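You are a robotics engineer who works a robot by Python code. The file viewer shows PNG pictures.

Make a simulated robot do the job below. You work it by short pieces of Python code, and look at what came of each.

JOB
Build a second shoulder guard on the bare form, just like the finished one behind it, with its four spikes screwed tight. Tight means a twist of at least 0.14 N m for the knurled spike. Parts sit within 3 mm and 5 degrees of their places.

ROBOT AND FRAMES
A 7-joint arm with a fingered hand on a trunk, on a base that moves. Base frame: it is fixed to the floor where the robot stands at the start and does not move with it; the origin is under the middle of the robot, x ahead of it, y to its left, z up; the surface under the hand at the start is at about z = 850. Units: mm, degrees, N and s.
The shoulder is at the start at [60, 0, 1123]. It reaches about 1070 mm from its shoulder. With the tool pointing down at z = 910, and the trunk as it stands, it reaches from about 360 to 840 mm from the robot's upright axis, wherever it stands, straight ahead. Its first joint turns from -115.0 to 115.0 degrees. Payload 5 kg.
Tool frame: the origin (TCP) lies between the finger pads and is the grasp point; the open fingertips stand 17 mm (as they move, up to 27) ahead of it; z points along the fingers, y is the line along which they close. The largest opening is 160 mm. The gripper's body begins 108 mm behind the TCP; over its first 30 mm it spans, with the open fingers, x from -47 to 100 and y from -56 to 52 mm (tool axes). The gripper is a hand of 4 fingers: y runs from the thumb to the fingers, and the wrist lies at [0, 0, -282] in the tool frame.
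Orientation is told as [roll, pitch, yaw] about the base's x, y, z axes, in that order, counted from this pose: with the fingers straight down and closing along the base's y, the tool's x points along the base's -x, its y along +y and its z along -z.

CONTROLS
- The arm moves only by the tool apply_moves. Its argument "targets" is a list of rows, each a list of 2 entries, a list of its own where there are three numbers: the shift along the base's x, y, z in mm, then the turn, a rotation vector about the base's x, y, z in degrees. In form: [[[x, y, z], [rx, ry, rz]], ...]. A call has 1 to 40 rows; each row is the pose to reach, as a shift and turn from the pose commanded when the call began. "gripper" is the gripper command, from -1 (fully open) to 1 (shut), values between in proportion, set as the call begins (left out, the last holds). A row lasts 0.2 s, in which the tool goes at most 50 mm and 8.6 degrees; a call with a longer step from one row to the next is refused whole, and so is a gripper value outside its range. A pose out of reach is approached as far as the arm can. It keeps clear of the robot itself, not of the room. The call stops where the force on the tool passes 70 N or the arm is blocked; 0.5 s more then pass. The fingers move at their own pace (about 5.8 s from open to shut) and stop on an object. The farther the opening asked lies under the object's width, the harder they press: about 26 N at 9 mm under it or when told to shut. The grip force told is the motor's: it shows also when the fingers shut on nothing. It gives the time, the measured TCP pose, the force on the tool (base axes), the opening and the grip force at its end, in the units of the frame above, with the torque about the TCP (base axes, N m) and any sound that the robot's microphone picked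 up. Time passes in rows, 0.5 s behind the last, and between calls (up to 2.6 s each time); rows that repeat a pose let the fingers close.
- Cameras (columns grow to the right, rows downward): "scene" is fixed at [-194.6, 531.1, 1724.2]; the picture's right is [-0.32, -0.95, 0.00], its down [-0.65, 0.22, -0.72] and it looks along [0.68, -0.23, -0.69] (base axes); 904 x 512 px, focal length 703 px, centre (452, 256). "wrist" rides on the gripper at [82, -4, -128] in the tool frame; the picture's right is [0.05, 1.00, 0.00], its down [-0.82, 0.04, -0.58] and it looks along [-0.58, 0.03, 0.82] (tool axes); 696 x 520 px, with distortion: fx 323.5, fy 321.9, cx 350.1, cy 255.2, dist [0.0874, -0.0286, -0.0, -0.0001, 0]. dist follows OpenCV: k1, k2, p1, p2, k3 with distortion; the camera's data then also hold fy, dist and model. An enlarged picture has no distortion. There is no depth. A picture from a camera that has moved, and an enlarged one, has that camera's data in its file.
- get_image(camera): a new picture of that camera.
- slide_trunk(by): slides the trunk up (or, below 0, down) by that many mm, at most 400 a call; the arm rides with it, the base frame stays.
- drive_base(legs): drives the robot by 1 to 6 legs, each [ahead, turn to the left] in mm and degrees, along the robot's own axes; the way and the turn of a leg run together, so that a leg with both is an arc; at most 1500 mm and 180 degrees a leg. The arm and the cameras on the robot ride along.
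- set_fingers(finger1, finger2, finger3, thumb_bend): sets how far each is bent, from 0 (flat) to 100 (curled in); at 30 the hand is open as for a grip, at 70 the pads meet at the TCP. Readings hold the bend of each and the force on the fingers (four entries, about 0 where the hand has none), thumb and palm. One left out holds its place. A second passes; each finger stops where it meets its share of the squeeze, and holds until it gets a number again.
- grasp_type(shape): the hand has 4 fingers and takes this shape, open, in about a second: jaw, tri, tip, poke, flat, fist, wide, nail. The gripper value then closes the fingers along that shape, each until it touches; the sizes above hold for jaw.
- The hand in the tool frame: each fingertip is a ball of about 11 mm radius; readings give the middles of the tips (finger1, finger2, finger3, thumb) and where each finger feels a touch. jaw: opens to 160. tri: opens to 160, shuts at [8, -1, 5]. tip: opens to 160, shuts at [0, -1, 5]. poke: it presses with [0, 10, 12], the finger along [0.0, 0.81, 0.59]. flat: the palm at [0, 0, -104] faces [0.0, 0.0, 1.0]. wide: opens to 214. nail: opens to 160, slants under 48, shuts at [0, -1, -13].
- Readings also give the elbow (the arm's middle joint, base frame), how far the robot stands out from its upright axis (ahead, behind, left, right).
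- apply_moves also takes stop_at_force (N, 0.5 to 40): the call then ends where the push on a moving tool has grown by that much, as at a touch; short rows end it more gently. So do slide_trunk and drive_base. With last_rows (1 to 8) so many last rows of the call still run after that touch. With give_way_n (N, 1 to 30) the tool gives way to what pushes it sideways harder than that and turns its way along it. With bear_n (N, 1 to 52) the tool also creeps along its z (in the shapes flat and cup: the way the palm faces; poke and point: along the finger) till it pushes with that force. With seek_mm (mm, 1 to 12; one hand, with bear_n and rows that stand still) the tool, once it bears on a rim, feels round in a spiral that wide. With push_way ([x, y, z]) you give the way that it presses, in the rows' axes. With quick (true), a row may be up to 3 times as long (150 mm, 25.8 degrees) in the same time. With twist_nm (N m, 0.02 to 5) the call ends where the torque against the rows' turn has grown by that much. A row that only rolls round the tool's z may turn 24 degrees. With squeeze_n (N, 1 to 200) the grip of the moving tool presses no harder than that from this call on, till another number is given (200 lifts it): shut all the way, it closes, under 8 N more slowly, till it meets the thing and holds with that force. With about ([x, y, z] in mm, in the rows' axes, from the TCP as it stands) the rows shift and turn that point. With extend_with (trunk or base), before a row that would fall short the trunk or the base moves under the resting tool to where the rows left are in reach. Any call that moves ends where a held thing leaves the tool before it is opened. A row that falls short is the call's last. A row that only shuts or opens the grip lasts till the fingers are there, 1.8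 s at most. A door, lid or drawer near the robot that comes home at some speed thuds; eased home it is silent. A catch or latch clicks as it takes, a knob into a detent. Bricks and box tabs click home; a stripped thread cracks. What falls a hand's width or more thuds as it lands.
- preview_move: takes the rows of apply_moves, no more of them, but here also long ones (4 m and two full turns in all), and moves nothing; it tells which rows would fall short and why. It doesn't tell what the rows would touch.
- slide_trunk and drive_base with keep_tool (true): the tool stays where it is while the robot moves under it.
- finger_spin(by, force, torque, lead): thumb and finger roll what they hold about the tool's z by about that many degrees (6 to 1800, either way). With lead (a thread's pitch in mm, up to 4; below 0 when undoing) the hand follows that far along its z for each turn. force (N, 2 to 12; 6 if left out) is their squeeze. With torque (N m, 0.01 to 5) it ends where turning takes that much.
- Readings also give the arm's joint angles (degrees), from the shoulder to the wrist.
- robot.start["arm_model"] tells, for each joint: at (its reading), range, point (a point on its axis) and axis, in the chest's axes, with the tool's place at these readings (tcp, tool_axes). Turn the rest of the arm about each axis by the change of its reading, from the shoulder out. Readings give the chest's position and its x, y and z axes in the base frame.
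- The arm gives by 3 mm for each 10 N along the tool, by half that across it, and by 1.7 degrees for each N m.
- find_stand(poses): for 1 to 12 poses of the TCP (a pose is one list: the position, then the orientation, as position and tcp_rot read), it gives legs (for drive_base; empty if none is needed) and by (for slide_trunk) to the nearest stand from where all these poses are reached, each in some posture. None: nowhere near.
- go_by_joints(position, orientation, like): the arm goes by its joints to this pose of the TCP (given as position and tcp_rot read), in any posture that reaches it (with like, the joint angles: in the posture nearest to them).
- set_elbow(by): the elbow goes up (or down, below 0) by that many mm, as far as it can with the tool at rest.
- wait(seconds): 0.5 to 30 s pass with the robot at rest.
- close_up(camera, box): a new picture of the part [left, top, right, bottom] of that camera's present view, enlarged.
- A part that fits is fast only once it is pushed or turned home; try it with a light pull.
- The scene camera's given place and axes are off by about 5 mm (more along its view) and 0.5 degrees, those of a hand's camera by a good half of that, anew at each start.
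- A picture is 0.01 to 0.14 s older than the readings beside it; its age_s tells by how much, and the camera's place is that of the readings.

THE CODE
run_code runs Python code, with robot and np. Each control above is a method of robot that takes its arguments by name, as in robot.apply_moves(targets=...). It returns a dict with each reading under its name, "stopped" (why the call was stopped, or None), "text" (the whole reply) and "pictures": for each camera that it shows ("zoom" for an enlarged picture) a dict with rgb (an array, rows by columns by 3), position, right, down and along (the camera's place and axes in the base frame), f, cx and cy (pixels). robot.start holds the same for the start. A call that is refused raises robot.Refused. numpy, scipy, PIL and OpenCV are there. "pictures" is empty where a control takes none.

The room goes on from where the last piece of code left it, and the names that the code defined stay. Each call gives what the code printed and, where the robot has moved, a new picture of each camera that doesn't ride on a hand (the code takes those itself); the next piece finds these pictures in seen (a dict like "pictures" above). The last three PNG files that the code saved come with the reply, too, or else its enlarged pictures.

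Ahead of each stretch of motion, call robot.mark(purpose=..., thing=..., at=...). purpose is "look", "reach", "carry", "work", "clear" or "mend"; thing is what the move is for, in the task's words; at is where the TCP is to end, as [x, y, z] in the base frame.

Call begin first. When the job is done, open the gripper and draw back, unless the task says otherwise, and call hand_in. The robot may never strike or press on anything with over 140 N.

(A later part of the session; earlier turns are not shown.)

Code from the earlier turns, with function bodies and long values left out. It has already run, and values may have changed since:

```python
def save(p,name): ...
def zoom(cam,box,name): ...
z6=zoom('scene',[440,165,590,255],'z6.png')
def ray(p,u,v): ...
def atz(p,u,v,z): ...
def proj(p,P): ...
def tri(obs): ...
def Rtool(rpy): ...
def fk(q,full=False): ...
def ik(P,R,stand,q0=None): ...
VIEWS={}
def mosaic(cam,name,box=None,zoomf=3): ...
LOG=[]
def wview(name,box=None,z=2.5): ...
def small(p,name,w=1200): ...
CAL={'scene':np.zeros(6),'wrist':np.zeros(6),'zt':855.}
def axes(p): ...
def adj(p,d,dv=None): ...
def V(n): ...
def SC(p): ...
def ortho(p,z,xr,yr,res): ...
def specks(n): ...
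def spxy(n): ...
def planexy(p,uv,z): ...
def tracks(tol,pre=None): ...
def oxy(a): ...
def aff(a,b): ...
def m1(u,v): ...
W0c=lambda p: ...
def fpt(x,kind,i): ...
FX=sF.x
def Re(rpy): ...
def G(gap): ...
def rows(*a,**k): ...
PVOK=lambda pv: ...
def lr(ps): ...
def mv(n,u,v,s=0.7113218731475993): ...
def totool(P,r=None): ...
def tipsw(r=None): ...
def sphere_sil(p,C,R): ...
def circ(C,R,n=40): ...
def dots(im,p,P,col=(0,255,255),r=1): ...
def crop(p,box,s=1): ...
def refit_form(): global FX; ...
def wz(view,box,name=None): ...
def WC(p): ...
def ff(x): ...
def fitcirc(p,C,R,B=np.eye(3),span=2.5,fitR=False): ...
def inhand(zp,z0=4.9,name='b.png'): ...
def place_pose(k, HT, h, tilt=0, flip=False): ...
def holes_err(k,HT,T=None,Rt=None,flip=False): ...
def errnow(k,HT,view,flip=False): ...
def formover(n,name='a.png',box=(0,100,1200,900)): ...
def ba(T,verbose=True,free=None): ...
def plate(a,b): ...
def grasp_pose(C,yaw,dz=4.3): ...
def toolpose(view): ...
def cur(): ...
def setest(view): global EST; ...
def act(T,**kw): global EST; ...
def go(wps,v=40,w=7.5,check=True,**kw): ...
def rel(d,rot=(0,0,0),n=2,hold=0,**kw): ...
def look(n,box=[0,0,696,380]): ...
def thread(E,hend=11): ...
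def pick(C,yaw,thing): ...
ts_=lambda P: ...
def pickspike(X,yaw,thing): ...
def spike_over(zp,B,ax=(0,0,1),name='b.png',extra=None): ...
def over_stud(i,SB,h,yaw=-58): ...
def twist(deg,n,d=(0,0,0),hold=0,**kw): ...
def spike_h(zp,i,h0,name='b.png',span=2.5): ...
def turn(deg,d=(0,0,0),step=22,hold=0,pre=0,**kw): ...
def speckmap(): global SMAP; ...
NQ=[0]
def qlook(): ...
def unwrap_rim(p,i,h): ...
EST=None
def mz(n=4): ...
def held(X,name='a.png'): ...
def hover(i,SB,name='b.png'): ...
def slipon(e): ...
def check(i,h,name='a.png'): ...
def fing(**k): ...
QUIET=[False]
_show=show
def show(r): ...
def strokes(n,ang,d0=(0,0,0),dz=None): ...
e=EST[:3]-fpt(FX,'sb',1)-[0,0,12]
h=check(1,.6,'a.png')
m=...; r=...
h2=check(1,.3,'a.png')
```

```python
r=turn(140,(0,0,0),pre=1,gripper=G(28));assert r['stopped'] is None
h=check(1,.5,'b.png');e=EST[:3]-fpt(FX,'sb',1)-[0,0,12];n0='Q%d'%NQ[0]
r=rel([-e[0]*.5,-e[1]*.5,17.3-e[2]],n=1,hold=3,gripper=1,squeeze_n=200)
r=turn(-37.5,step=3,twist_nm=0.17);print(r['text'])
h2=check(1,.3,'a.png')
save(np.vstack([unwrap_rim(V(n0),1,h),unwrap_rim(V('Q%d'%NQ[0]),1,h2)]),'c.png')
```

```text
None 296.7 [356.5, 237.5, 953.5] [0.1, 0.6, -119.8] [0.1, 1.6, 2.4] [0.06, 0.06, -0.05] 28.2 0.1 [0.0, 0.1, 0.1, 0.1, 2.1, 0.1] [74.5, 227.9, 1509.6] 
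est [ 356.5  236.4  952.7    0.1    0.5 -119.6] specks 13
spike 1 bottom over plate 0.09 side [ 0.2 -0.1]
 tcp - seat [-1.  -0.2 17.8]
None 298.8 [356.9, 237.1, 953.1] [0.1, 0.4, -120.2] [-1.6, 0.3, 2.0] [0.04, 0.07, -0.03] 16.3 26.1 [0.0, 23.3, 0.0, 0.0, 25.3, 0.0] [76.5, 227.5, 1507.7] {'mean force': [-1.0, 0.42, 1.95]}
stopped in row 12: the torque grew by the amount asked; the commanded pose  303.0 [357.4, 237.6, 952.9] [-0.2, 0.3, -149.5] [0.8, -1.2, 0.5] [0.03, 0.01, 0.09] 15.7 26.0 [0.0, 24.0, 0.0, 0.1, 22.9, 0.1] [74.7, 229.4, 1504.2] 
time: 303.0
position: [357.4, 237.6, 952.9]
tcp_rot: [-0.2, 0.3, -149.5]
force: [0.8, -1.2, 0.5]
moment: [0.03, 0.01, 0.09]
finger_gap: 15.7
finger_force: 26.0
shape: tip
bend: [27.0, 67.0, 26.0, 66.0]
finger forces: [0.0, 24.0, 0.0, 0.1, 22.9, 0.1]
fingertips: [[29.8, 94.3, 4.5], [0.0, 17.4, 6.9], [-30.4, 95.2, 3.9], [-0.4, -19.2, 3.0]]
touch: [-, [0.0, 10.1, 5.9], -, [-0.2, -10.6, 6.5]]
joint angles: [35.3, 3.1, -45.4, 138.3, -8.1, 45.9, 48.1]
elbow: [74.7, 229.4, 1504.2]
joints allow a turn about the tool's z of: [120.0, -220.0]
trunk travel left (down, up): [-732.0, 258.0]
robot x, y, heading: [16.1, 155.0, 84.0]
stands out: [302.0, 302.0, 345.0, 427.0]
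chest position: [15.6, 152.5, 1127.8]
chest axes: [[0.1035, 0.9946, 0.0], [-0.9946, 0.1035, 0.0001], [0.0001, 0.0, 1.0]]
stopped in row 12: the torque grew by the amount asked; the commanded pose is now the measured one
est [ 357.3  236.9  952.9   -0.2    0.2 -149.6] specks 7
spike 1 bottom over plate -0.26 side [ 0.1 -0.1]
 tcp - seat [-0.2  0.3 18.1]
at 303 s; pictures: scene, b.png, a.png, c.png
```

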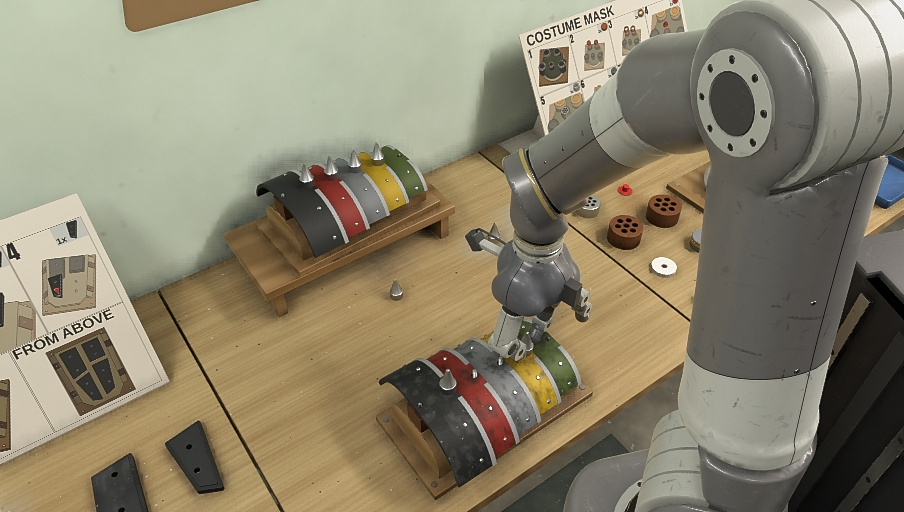

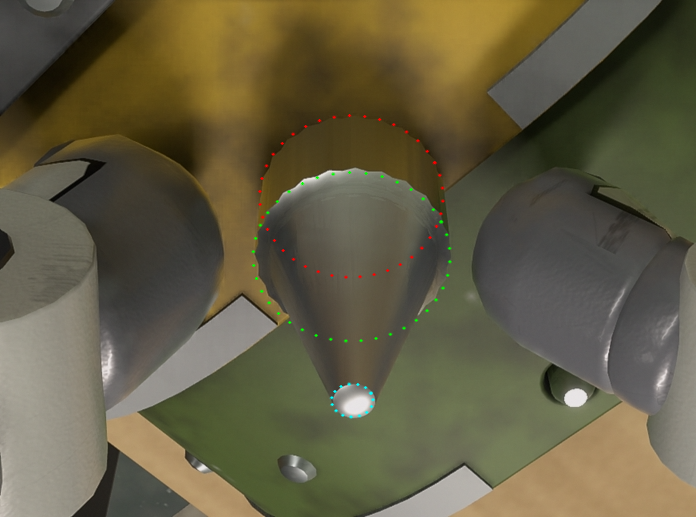

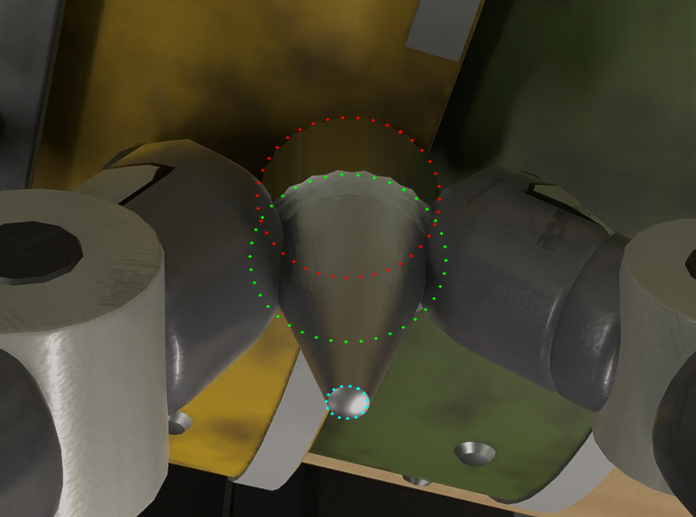

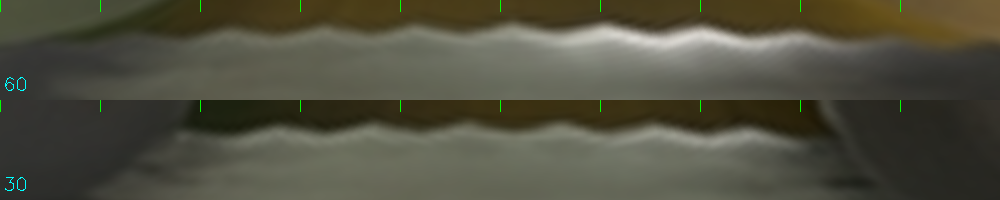

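```python
def snug(maxsteps=4):
    m=LOG[-1]['moment'][2]
    for k in range(maxsteps):
        a=float(np.clip((0.22-m)/0.016,3.5,10))
        r=turn(-a,step=3.4);m=r['moment'][2]
        if m>0.15:
            m=(2*mz(2)+m)/3
            if m>=0.18: break
    print('held torque',round(m,3),LOG[-1]['touch'],LOG[-1]['tcp_rot']);return m
n0='Q%d'%NQ[0];m=snug()
h3=check(1,0,'a.png')
save(np.vstack([unwrap_rim(V(n0),1,h2),unwrap_rim(V('Q%d'%NQ[0]),1,h3)]),'c.png')
```

```text
None 304.2 [357.4, 237.7, 952.9] [-0.1, 0.0, -157.9] [-0.1, -0.3, 3.4] [0.04, 0.01, 0.22] 15.6 26.1 [0.0, 25.4, 0.0, 0.0, 25.0, 0.1] [74.4, 232.5, 1508.0] 
Mz [0.19, 0.2] mean 0.195 [1.39, 0.04, 2.36] [0.0, 25.2, 0.1, 0.0, 25.0, 0.1] 305.2
held torque 0.203 [None, [-0.7, 10.7, 5.8], None, [0.6, -10.3, 6.6]] [0.0, 0.0, -157.7]
est [ 357.2  237.1  952.6   -0.1    0.  -157.7] specks 6
spike 1 bottom over plate -0.2 side [ 0. -0.]
 tcp - seat [-0.3  0.5 17.8]
at 305 s; pictures: scene, a.png, c.png
```

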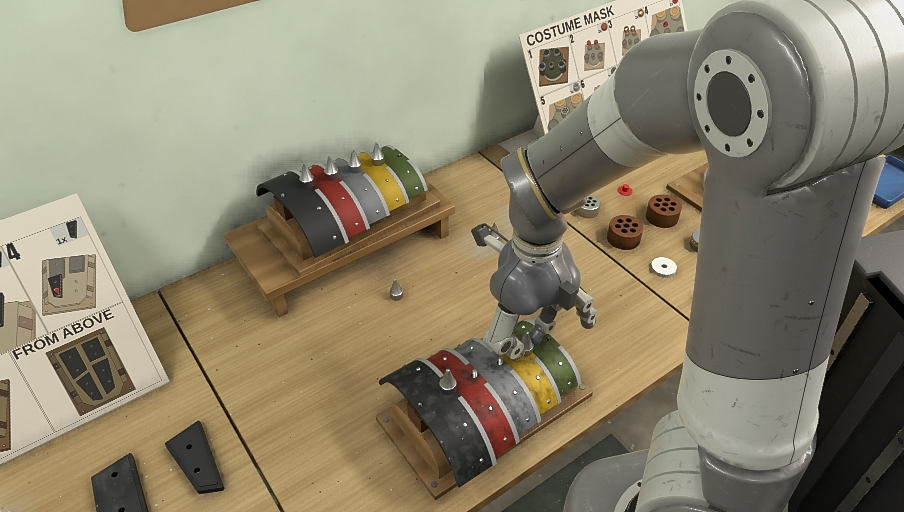

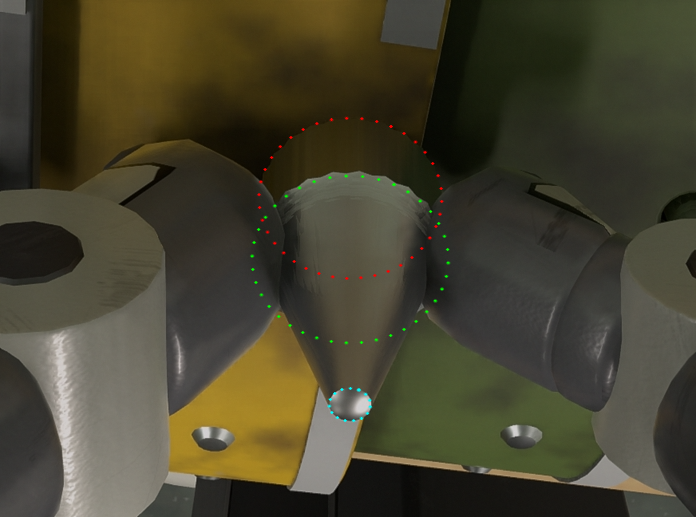

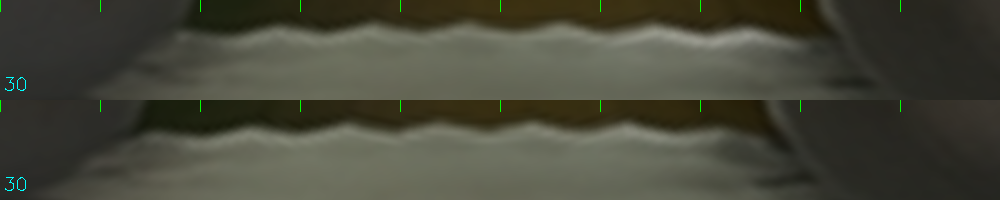

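```python
Cp=np.mean([atz(SC(z6),336,333,CAL['zt']+40),atz(*mv('W1',187,45.5),CAL['zt']+40)],0);print(Cp)
robot.mark(purpose='clear',thing='second spike',at=[370,234,1022])
r=rel([0,0,.5],n=1,hold=1,gripper=G(28))
r=go([[357.4,236.8,1002,-157.7],[370,234,1022,-146]])
robot.mark(purpose='reach',thing='third spike',at=[float(Cp[0]),float(Cp[1]),868])
r=go([[420,222,1028,-75],[510,198,1022,-2],[640,167,980,28],[Cp[0],Cp[1],950,30],[Cp[0],Cp[1],925,30]],gripper=G(36));print(r['joint angles'])
n=qlook();zh=wz(n,[280,130,420,235]);p=WC(zh);Cp2=fitcirc(p,Cp,2)[0];print(Cp2);spike_over(zh,Cp2-[0,0,40]);small(VIEWS[n],'m.png',900)
```

```text
[665.8 160.2 891.2]
None 306.6 [357.6, 237.4, 953.0] [0.0, 0.0, -158.0] [0.2, 0.1, 0.4] [0.01, 0.03, 0.02] 28.7 0.0 [0.1, 0.0, 0.0, 0.1, 0.4, 0.0] [77.0, 231.3, 1506.9] 
None 308.1 [369.8, 235.4, 1022.7] [0.1, 0.2, -146.5] [-0.9, 0.1, -0.3] [0.0, -0.03, 0.03] 27.9 0.1 [0.0, 0.0, 0.0, 0.0, 0.0, 0.0] [36.4, 187.9, 1510.2] 
None 314.0 [666.9, 160.5, 924.7] [0.0, 0.1, 29.4] [-0.1, -0.6, -0.2] [0.0, -0.02, -0.01] 35.4 0.0 [0.1, 0.0, 0.2, 0.0, 0.0, 0.1] [319.2, 258.9, 1368.4] 
[72.3, 45.8, -25.9, 79.0, 1.6, 70.6, -156.7]
est [668.1 159.9 924.9   0.    0.1  29.5] specks 18
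[666.2 160.3 891.2]
at 314 s; pictures: scene, b.png, m.png
```

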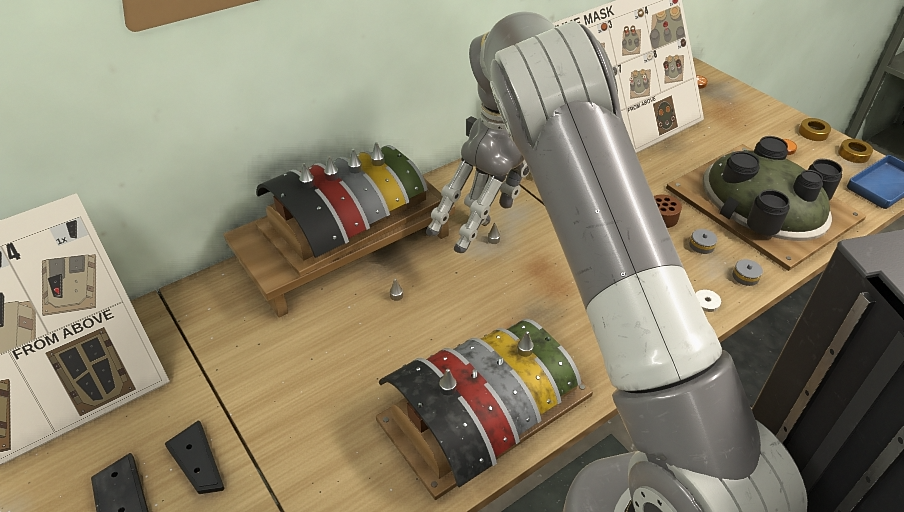

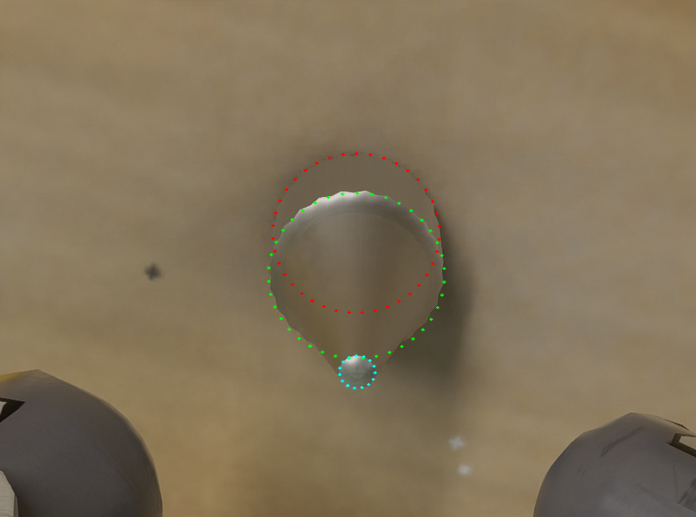

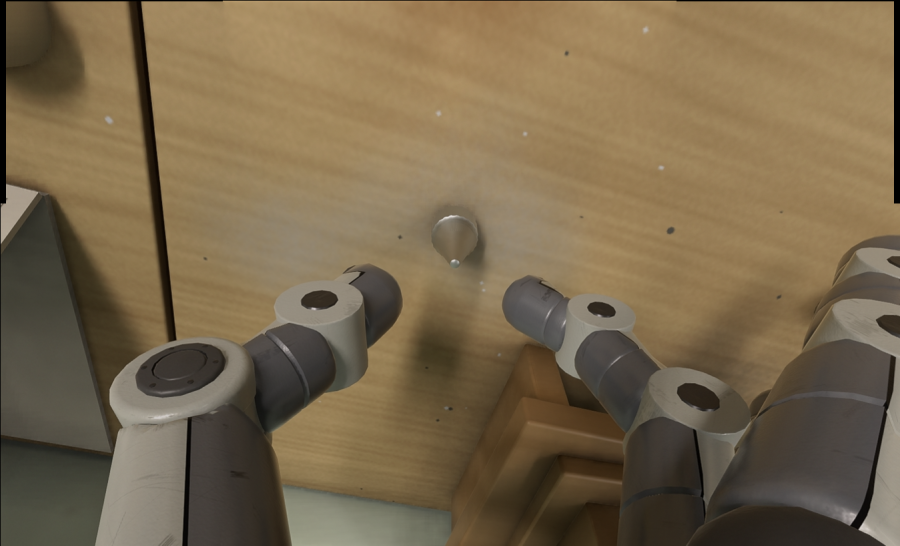

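```python
r=pickspike(Cp2,30,'third spike');SB=held(Cp2)
assert np.abs(SB-[0,0,17]).max()<2.2 and r['finger_force']>8
pp=over_stud(2,SB,5,-48)
robot.mark(purpose='carry',thing='third spike',at=[float(pp[0]),float(pp[1]),float(pp[2]-11)])
r=go([[EST[0],EST[1],895,30],[600,185,980,18],[440,245,1022,-30],[pp[0]+6,pp[1]-1,1015,-47],[pp[0],pp[1],995,-48],pp],v=32)
e=hover(2,SB)
```

```text
None 315.5 [663.1, 162.4, 871.8] [0.1, 0.1, 29.9] [0.2, -0.2, 0.6] [0.04, -0.01, 0.01] 35.4 0.1 [0.0, 0.0, 0.0, 0.1, 0.1, 0.1] [334.6, 254.8, 1348.1] 
stopped in row 6: the force on the tool changed by as much as was asked; th 317.2 [664.0, 160.7, 869.0] [0.1, 0.1, 29.9] [-0.4, -0.5, 0.7] [0.02, 0.04, -0.02] 36.0 0.1 [0.1, 1.0, 0.0, 0.0, 0.0, 0.0] [334.8, 253.9, 1344.1] 
[0.1, 1.0, 0.0, 0.0, 0.0, 0.0]
None 319.1 [664.3, 160.5, 868.9] [0.1, 0.1, 29.9] [0.0, 0.1, -0.1] [0.01, 0.01, -0.01] 16.3 9.9 [0.0, 8.9, 0.0, 0.0, 8.9, 0.0] [334.8, 253.9, 1344.1] 
[0.0, 8.9, 0.0, 0.0, 8.9, 0.0] [[29.8, 107.1, -2.0], [-0.1, 18.6, 5.8], [-30.3, 107.1, -1.5], [-0.5, -19.8, 3.9]]
est [665.5 160.2 868.7  -0.    0.1  29.9] specks 14
spike base in tool [-0.9 -0.3 17.5]
None 323.0 [342.8, 281.1, 974.7] [-0.2, 0.0, -47.7] [-0.2, -0.4, -1.6] [-0.02, 0.02, -0.01] 16.4 9.9 [0.1, 8.9, 0.1, 0.0, 8.8, 0.0] [50.8, 211.7, 1508.3] 
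est [343.8 280.2 974.7  -0.2   0.  -47.5] specks 31
base - stud top [-0.8  0.6  5.1]
at 323 s; pictures: scene, a.png, b.png
```

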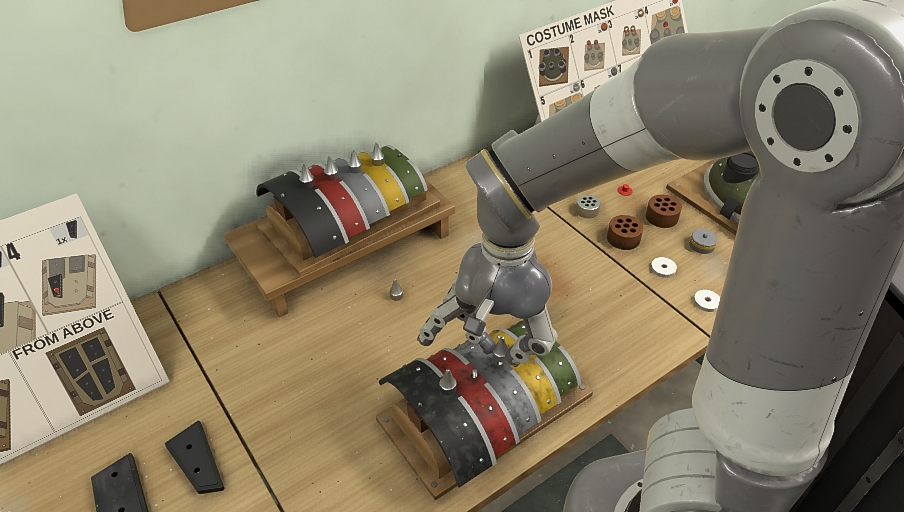

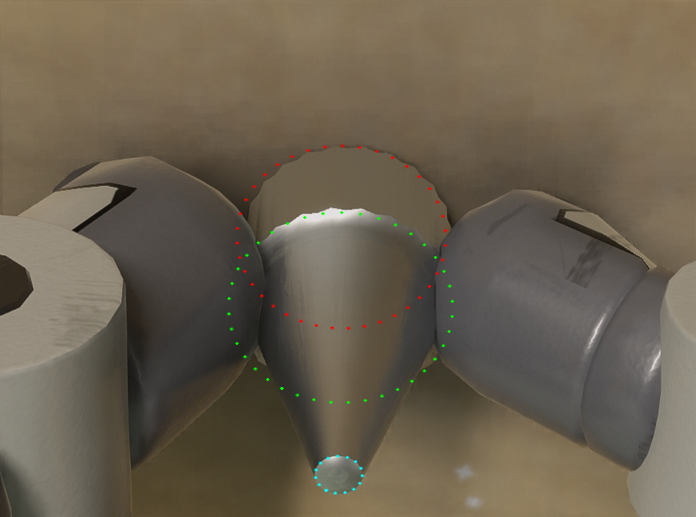

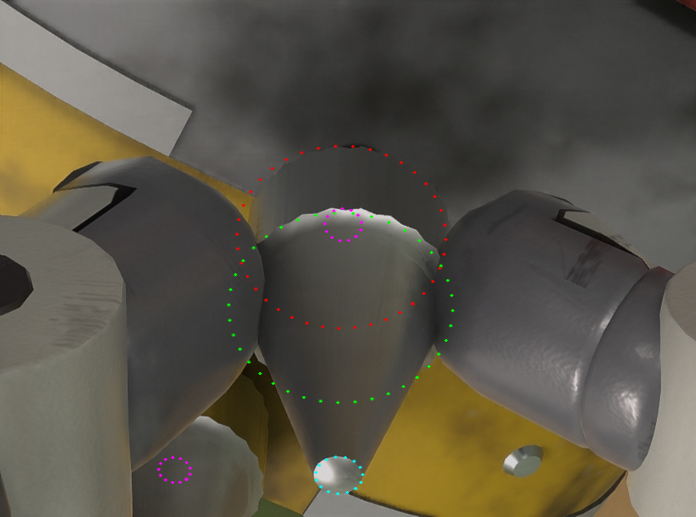

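```python
r=slipon(e)
robot.mark(purpose='work',thing='third spike',at=[345,278.7,959])
off=Rtool([0,0,-48])@SB-Rtool([0,0,-120])@SB
r=turn(-72,(off[0],off[1],0),step=12,bear_n=3,squeeze_n=8)
h=check(2,4.6)
small(VIEWS['Q%d'%NQ[0]],'m.png',1000)
```

```text
None 324.9 [342.6, 281.5, 964.4] [-0.1, 0.0, -48.0] [-0.3, 0.6, 0.4] [0.02, 0.01, -0.01] 16.4 10.1 [0.0, 9.1, 0.0, 0.0, 8.5, 0.0] [62.0, 219.7, 1508.6] 
None 326.7 [344.3, 280.6, 961.7] [0.0, 0.1, -120.0] [2.1, 1.8, 3.3] [-0.02, -0.01, 0.0] 15.7 8.3 [0.0, 8.5, 0.0, 0.0, 8.6, 0.0] [60.7, 222.5, 1510.2] 
est [ 344.7  279.5  962.6   -0.     0.1 -120.1] specks 8
spike 2 bottom over plate 4.37 side [ 0. -0.]
 tcp - seat [-0.3  0.7 21.7]
at 327 s; pictures: scene, a.png, m.png
```

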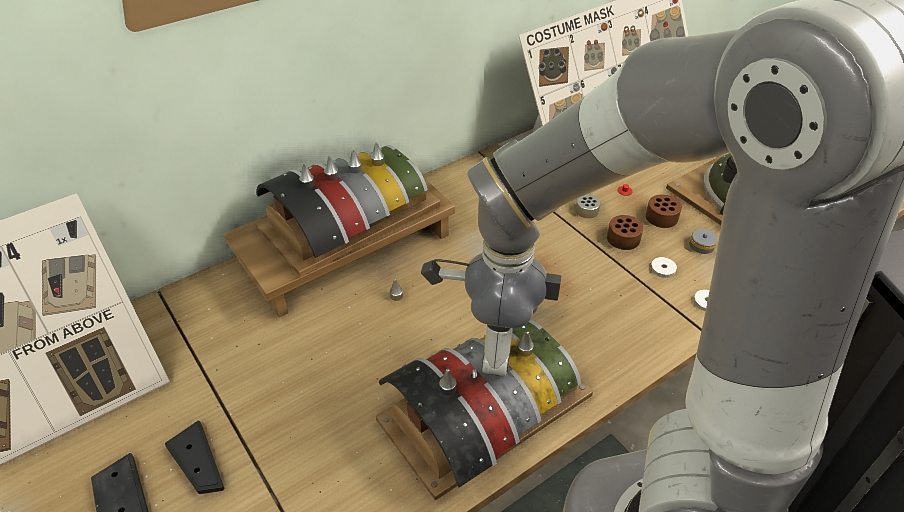

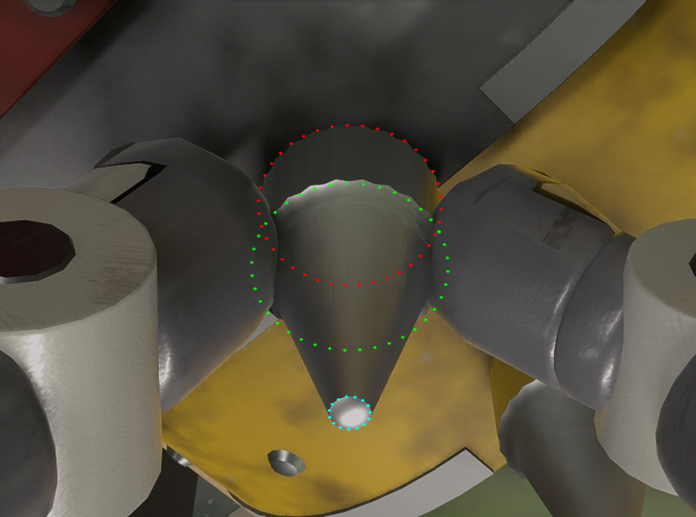

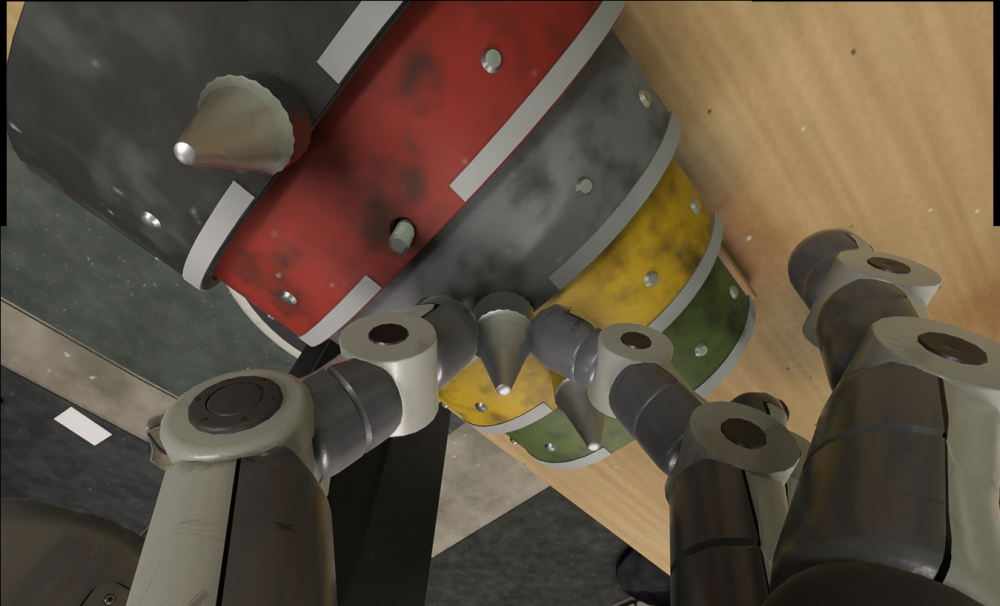

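```python
def strokes(n,ang,d0=(0,0,0),dz=None,first=None):
    QUIET[0]=True
    try:
        for k in range(n):
            a=fing(finger1=0,finger3=0,finger2=63,thumb_bend=63.5)
            b=turn(first if (first and k==0) else ang,d0 if k==0 else (0,0,0))
            assert b['stopped'] is None and max(b['finger forces'])<3,b['text']
            c=fing(finger2=72,thumb_bend=72)
            r=turn(-ang,(0,0,-ang/360 if dz is None else dz))
            print(k,r['time'],'open',max(a['finger forces']),max(b['finger forces']),a['fingertips'][1][1],a['fingertips'][3][1],b['tcp_rot'][2],'| shut',c['finger forces'],'| end',r['force'],r['moment'][2],r['finger forces'],r['tcp_rot'][2])
            assert r['stopped'] is None and np.linalg.norm(r['force'])<10 and max(r['finger forces'][0],r['finger forces'][2])<1,r['text']
    finally: QUIET[0]=False
strokes(5,108,(.4,-.2,1.0),-.25,first=100)
h=check(2,2.9,'a.png')
```

```text
0 332.6 open 0.1 0.1 24.5 -27.1 -19.7 | shut [0.0, 2.3, 0.0, 0.0, 5.0, 0.0] | end [-2.6, 0.5, 2.6] 0.03 [0.0, 2.8, 0.0, 0.0, 5.5, 0.0] -127.9
1 338.4 open 0.1 0.1 24.2 -26.6 -19.6 | shut [0.0, 2.2, 0.0, 0.1, 4.7, 0.1] | end [-2.0, -0.1, 0.1] -0.01 [0.0, 2.1, 0.0, 0.0, 3.8, 0.0] -128.0
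2 343.8 open 0.0 0.1 24.7 -26.2 -19.4 | shut [0.1, 1.4, 0.0, 0.0, 3.3, 0.1] | end [-2.6, 0.8, 0.0] 0.02 [0.1, 1.4, 0.0, 0.0, 3.5, 0.0] -128.2
3 349.6 open 0.1 0.1 24.0 -27.1 -19.7 | shut [0.1, 2.4, 0.0, 0.0, 5.6, 0.0] | end [-3.7, 0.7, 0.8] 0.07 [0.0, 2.0, 0.0, 0.1, 5.5, 0.0] -128.0
4 355.1 open 0.1 0.1 24.4 -26.5 -19.6 | shut [0.0, 2.6, 0.0, 0.1, 6.0, 0.0] | end [-2.3, -0.2, 0.4] 0.02 [0.0, 2.6, 0.1, 0.0, 4.4, 0.0] -128.0
est [ 343.7  279.2  961.7   -0.2    0.  -128. ] specks 11
spike 2 bottom over plate 2.77 side [ 0. -0.]
 tcp - seat [-1.3  0.5 20.9]
at 355 s; pictures: scene, a.png
```

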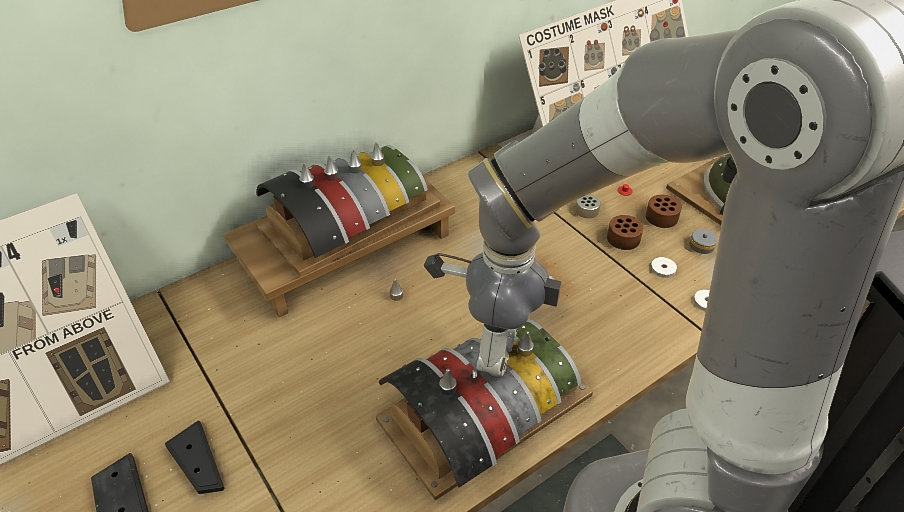

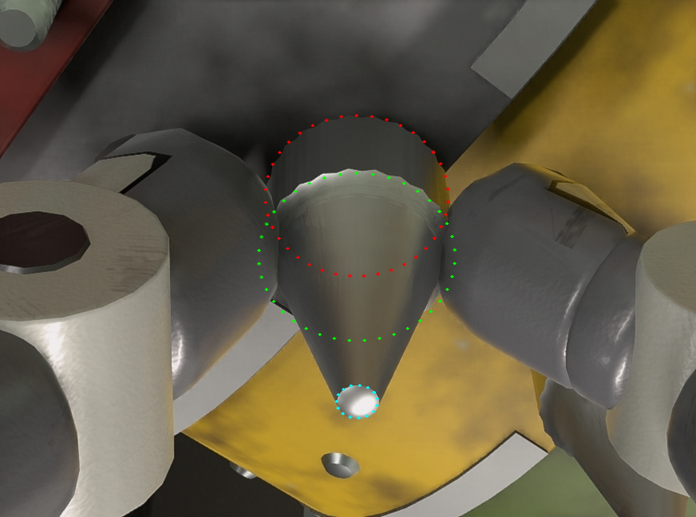

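```python
strokes(8,108,(.2,0,0),-.26)
h=check(2,.4,'a.png')
```

```text
0 360.3 open 0.1 0.1 23.8 -28.2 -19.7 | shut [0.0, 2.8, 0.0, 0.0, 4.6, 0.0] | end [-2.6, -1.8, 1.5] 0.06 [0.0, 2.9, 0.0, 0.0, 4.4, 0.1] -128.1
1 365.8 open 0.1 0.1 23.8 -26.4 -19.6 | shut [0.0, 2.5, 0.1, 0.0, 4.6, 0.0] | end [-3.0, -1.2, 2.3] 0.02 [0.0, 2.2, 0.0, 0.1, 7.0, 0.0] -128.5
2 371.5 open 0.1 0.1 24.1 -26.9 -19.9 | shut [0.1, 2.2, 0.1, 0.0, 4.8, 0.0] | end [-3.1, -1.7, 4.3] 0.09 [0.0, 2.1, 0.0, 0.0, 8.7, 0.0] -128.0
3 377.2 open 0.1 0.1 24.1 -26.6 -19.8 | shut [0.1, 2.5, 0.1, 0.0, 5.0, 0.0] | end [-3.5, 1.9, 2.1] 0.03 [0.0, 2.3, 0.0, 0.0, 8.6, 0.1] -128.1
4 382.6 open 0.1 0.1 24.4 -27.9 -19.7 | shut [0.0, 2.5, 0.0, 0.1, 4.9, 0.0] | end [-2.8, 0.1, 2.2] 0.03 [0.0, 2.2, 0.0, 0.0, 8.1, 0.1] -128.1
5 387.8 open 0.1 0.1 24.1 -26.9 -19.5 | shut [0.0, 1.9, 0.0, 0.1, 3.9, 0.0] | end [0.6, -8.4, 0.5] 0.23 [0.1, 0.3, 0.1, 0.0, 7.7, 0.1] -67.5
Traceback (most recent call last):
  File "code78", line 2, in <module>
    strokes(8,108,(.2,0,0),-.26)
    ~~~~~~~^^^^^^^^^^^^^^^^^^^^^
  File "code77", line 12, in strokes
    assert r['stopped'] is None and np.linalg.norm(r['force'])<10 and max(r['finger forces'][0],r['finger forces'][2])<1,r['text']
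           ^^^^^^^^^^^^^^^^^^^^^^^^^^^^^^^^^^^^^^^^^^^^^^^^^^^^^^^^^^^^^^^^^^^^^^^^^^^^^^^^^^^^^^^^^^^^^^^^^^^^^^^^^^^^^
AssertionError: time: 387.8
position: [348.3, 269.3, 961.3]
tcp_rot: [-0.1, -0.9, -67.5]
force: [0.6, -8.4, 0.5]
moment: [-0.16, 0.01, 0.23]
finger_gap: 138.0
finger_force: 3.9
shape: fingers
bend: [0.0, 67.0, 0.0, 67.0]
finger forces: [0.1, 0.3, 0.1, 0.0, 7.7, 0.1]
fingertips: [[30.2, 127.4, -17.4], [-0.4, 17.0, 5.7], [-29.7, 126.5, -16.9], [-0.1, -22.4, 5.5]]
touch: [-, [4.9, 7.6, 6.2], -, [7.0, -23.7, 20.7]]
joint angles: [35.9, 1.0, -37.3, 138.4, -13.0, 47.4, -23.6]
elbow: [65.7, 226.4, 1510.1]
joints allow a turn about the tool's z of: [190.0, -150.0]
trunk travel left (down, up): [-732.0, 258.0]
robot x, y, heading: [16.1, 154.9, 83.9]
stands out: [302.0, 302.0, 345.0, 463.0]
chest position: [14.9, 151.3, 1126.9]
chest axes: [[0.1041, 0.9946, 0.0011], [-0.9946, 0.1041, 0.0004], [0.0002, -0.0011, 1.0]]
stopped in row 4: the held thing left the tool; the commanded pose is now the measured one
at 388 s; pictures: scene
```

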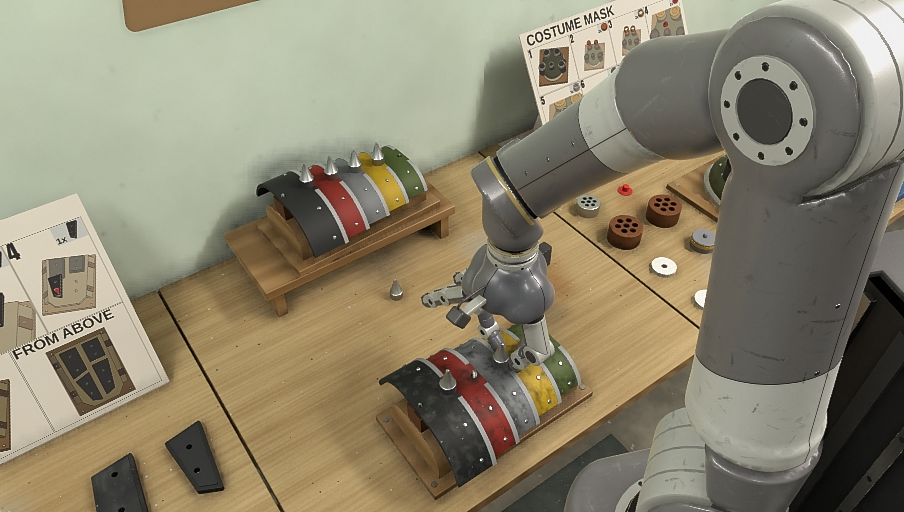

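```python
n=qlook();zh=wz(n,[240,150,440,300]);h=spike_h(zh,2,1.2,'a.png');print(' tcp - seat',EST[:3]-fpt(FX,'sb',2)-[0,0,12])
zz=zoom('scene',[440,310,590,395],'b.png');small(VIEWS[n],'m.png',1000)
```

```text
est [349.8 268.4 960.3  -0.2  -1.  -67.5] specks 27
spike 2 bottom over plate 1.74 side [0.2 0.1]
 tcp - seat [  4.8 -10.4  19.4]
at 388 s; pictures: a.png, b.png, m.png
```

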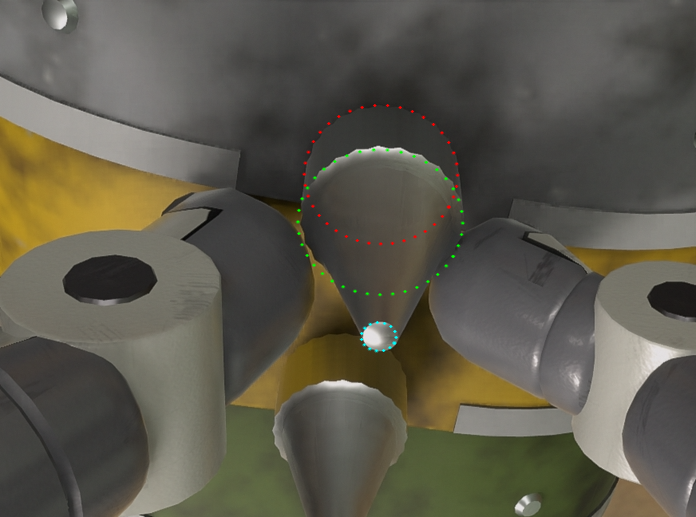

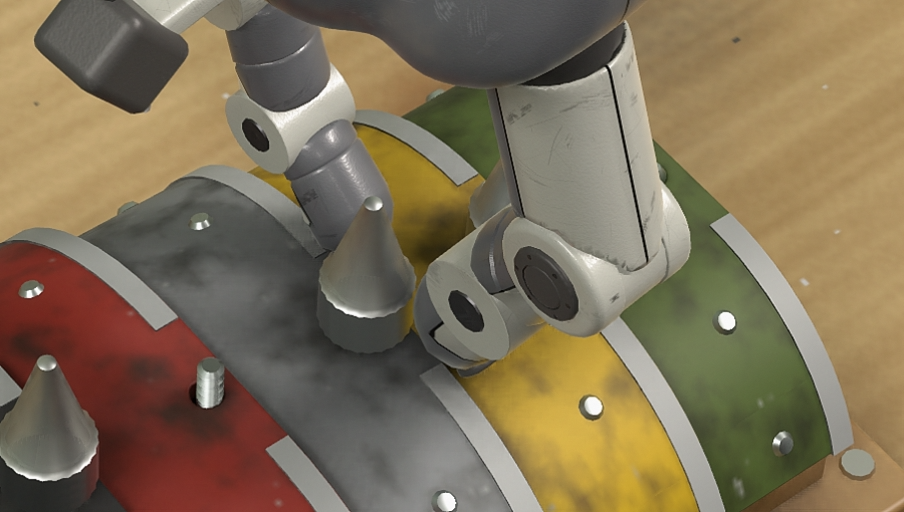

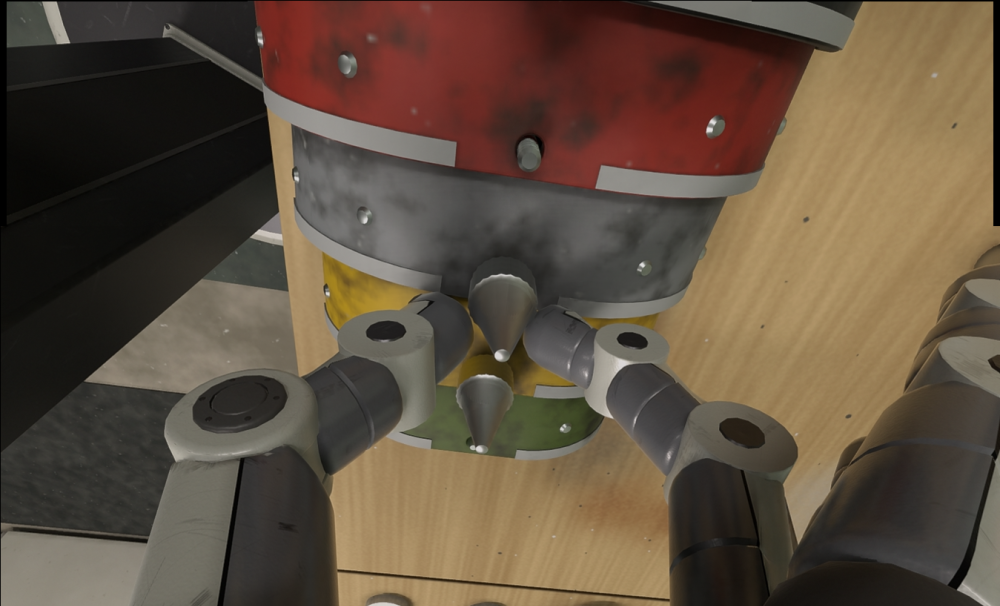

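```python
robot.mark(purpose='mend',thing='third spike',at=[345,278.7,963])
r=fing(finger2=62,thumb_bend=62.5)
c=fpt(FX,'sb',2)+[0,0,12]
r=go([[349.6,268.9,c[2]+23.5,-67.5],[c[0]+.2,c[1]-.5,c[2]+23,-62]],v=4,check=False)
h=check(2,1.5,'a.png')
```

```text
None 389.1 [348.2, 271.7, 960.7] [-0.2, -0.6, -67.8] [0.4, -0.4, -0.6] [0.0, 0.03, 0.02] 145.0 0.1 [0.1, 0.0, 0.0, 0.1, 0.1, 0.1] [64.3, 226.2, 1511.4] {'mean force': [0.9, -2.23, 0.02]}
None 390.6 [340.9, 281.6, 964.2] [0.1, 0.0, -62.4] [0.3, 0.3, 0.1] [0.02, 0.03, 0.0] 144.7 0.0 [0.0, 0.1, 0.0, 0.1, 0.0, 0.0] [58.8, 217.7, 1510.8] 
est [343.9 280.  963.9   0.1   0.  -62.3] specks 29
spike 2 bottom over plate 1.85 side [0.2 0.1]
 tcp - seat [-1.1  1.2 23. ]
at 391 s; pictures: scene, a.png
```

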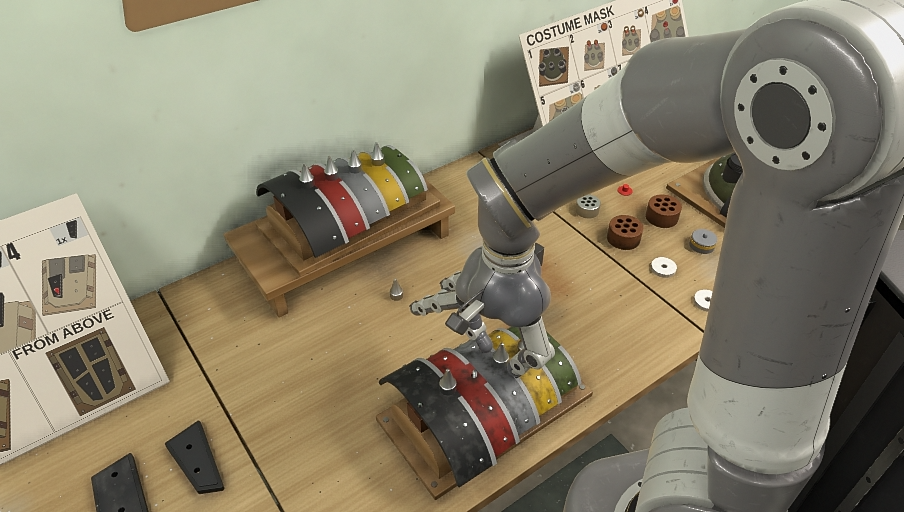

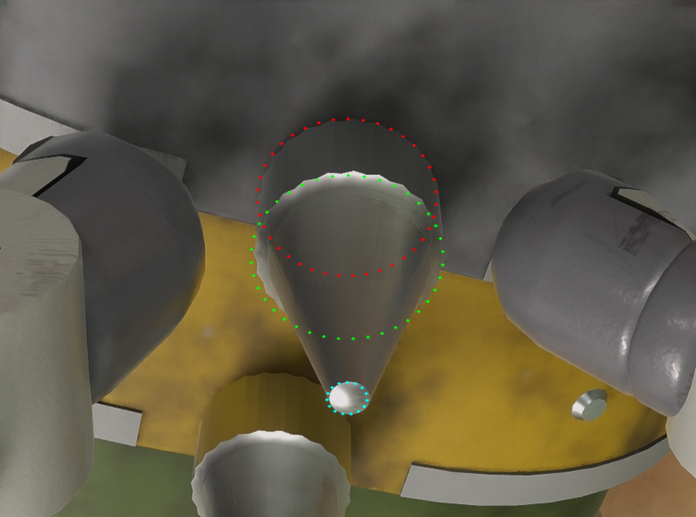

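```python
robot.mark(purpose='work',thing='third spike',at=[345,278.7,959])
r=rel([.9,-.8,-.3],(0,0,42),n=5)
r=fing(finger2=72,thumb_bend=72);print(r['touch'])
r=turn(-108,(0,0,-.1));print(r['touch']);assert r['stopped'] is None
strokes(2,108,(0,0,0),-.1)
h=check(2,.4,'a.png');print(LOG[-1]['touch'])
```

```text
None 392.0 [343.4, 281.1, 964.2] [0.3, -0.1, -20.2] [0.0, -0.5, 0.1] [-0.01, 0.02, -0.01] 144.7 0.0 [0.1, 0.1, 0.0, 0.1, 0.1, 0.1] [58.8, 217.7, 1510.8] 
None 393.2 [343.8, 279.3, 963.5] [0.2, 0.0, -20.4] [-0.4, -2.3, 0.4] [-0.04, 0.0, 0.01] 136.5 4.0 [0.0, 2.0, 0.0, 0.0, 5.0, 0.0] [58.8, 217.7, 1510.8] {'mean force': [-0.44, -1.3, 0.17]}
[None, [0.3, 11.2, 9.8], None, [-1.9, -11.0, 9.1]]
None 394.9 [343.6, 280.5, 965.4] [0.2, 0.0, -128.4] [0.0, -0.2, 2.3] [-0.05, 0.0, 0.02] 135.7 3.7 [0.0, 3.6, 0.0, 0.0, 3.4, 0.0] [63.5, 221.6, 1511.5] 
[None, [0.2, 10.9, 9.8], None, [-0.3, -9.7, 9.7]]
0 400.4 open 0.1 0.1 24.1 -26.7 -20.2 | shut [0.1, 1.5, 0.0, 0.1, 3.9, 0.0] | end [-0.1, 0.1, 1.2] 0.0 [0.0, 2.3, 0.0, 0.0, 2.1, 0.0] -128.8
1 405.8 open 0.0 0.1 24.7 -27.2 -20.1 | shut [0.0, 1.8, 0.0, 0.0, 3.9, 0.0] | end [1.6, 1.0, 1.7] 0.04 [0.0, 3.3, 0.1, 0.0, 3.3, 0.0] -128.4
est [ 344.5  280.4  962.8    0.2    0.2 -128.4] specks 12
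spike 2 bottom over plate 0.45 side [ 0. -0.]
 tcp - seat [-0.5  1.6 21.9]
[None, [-1.4, 11.1, 9.0], None, [0.8, -8.4, 8.9]]
at 406 s; pictures: scene, a.png
```

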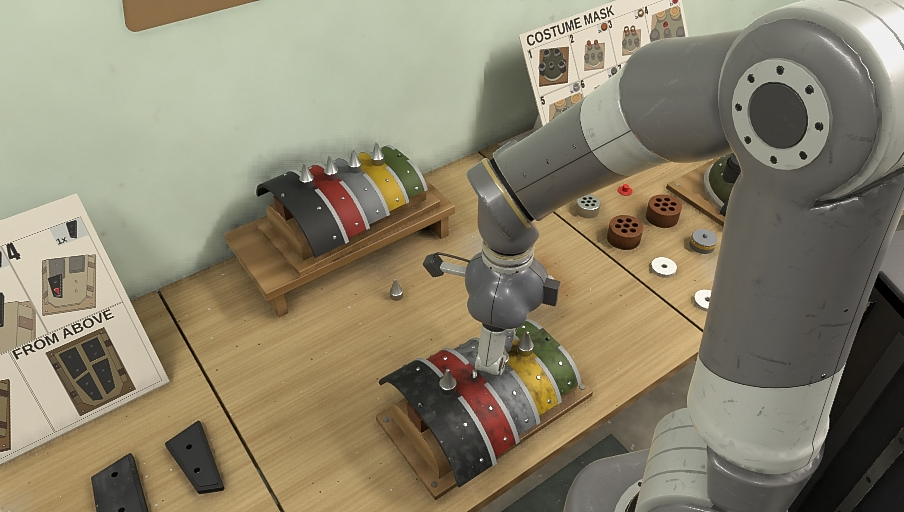

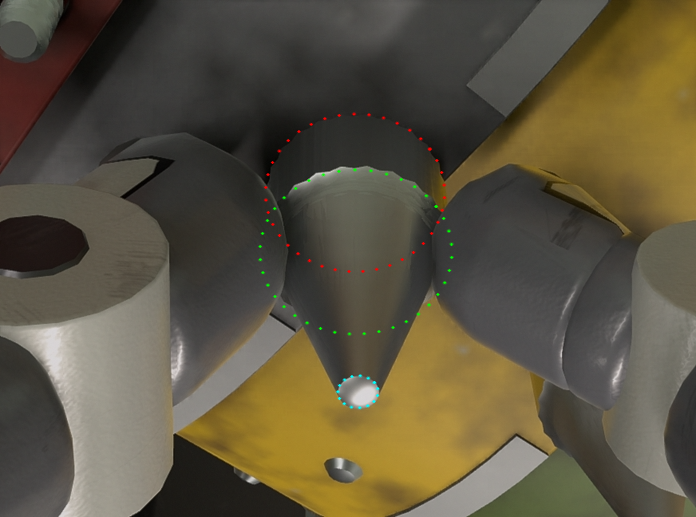

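```python
strokes(1,108,(.2,-.9,.2),0)
def firm(i,back,ang):
    r=turn(back,(0,0,0),pre=1,gripper=G(28));assert r['stopped'] is None
    h=check(i,.5,'b.png');e=EST[:3]-fpt(FX,'sb',i)-[0,0,12]
    r=rel([-e[0]*.6,-e[1]*.6,18.0-e[2]],n=1 if e[2]<20 else 2)
    r=rel([0,0,0],n=3,gripper=1,squeeze_n=200);print(r['touch'])
    r=turn(-ang,step=4,twist_nm=0.15);print(r['touch']);return r
r=firm(2,70,58)
h=check(2,.2,'a.png')
```

```text
0 411.1 open 0.1 0.0 23.9 -26.9 -20.0 | shut [0.0, 2.4, 0.0, 0.0, 4.2, 0.0] | end [-2.3, 1.1, 3.2] 0.01 [0.0, 2.2, 0.0, 0.1, 5.0, 0.0] -128.7
None 413.6 [345.2, 281.1, 963.3] [0.2, 0.1, -58.2] [0.0, 0.7, 0.7] [0.0, -0.01, 0.0] 27.9 0.2 [0.0, 0.1, 0.0, 0.1, 0.0, 0.0] [61.6, 220.5, 1510.7] 
est [346.2 278.8 963.6   0.3   0.1 -58. ] specks 30
spike 2 bottom over plate 0.82 side [0.2 0.1]
 tcp - seat [ 1.2  0.  22.7]
None 414.4 [344.3, 280.5, 959.4] [0.3, 0.1, -58.4] [0.4, 0.2, 0.3] [-0.01, -0.01, 0.02] 28.1 0.1 [0.0, 0.4, 0.1, 0.0, 0.0, 0.1] [64.5, 222.7, 1510.2] 
None 416.1 [343.2, 279.9, 959.2] [0.1, 0.1, -58.4] [-2.9, 0.5, 0.3] [-0.08, 0.09, 0.01] 17.7 25.8 [0.1, 19.2, 0.0, 0.0, 23.3, 0.0] [64.5, 222.7, 1510.2] {'mean force': [-1.4, -0.01, 0.94]}
[None, [-1.4, 11.3, 5.7], None, [-0.5, -11.6, 7.2]]
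None 419.6 [343.6, 280.2, 959.4] [0.0, 0.3, -116.2] [1.1, 3.6, 0.4] [0.05, 0.08, 0.05] 17.1 26.1 [0.1, 22.8, 0.0, 0.0, 26.4, 0.0] [64.6, 223.9, 1506.9] 
[None, [-2.0, 12.0, 5.9], None, [-0.3, -12.1, 7.4]]
est [ 344.2  279.8  958.8   -0.1    0.3 -116.1] specks 10
spike 2 bottom over plate 0.5 side [ 0.1 -0. ]
 tcp - seat [-0.8  1.  18. ]
at 420 s; pictures: scene, b.png, a.png
```

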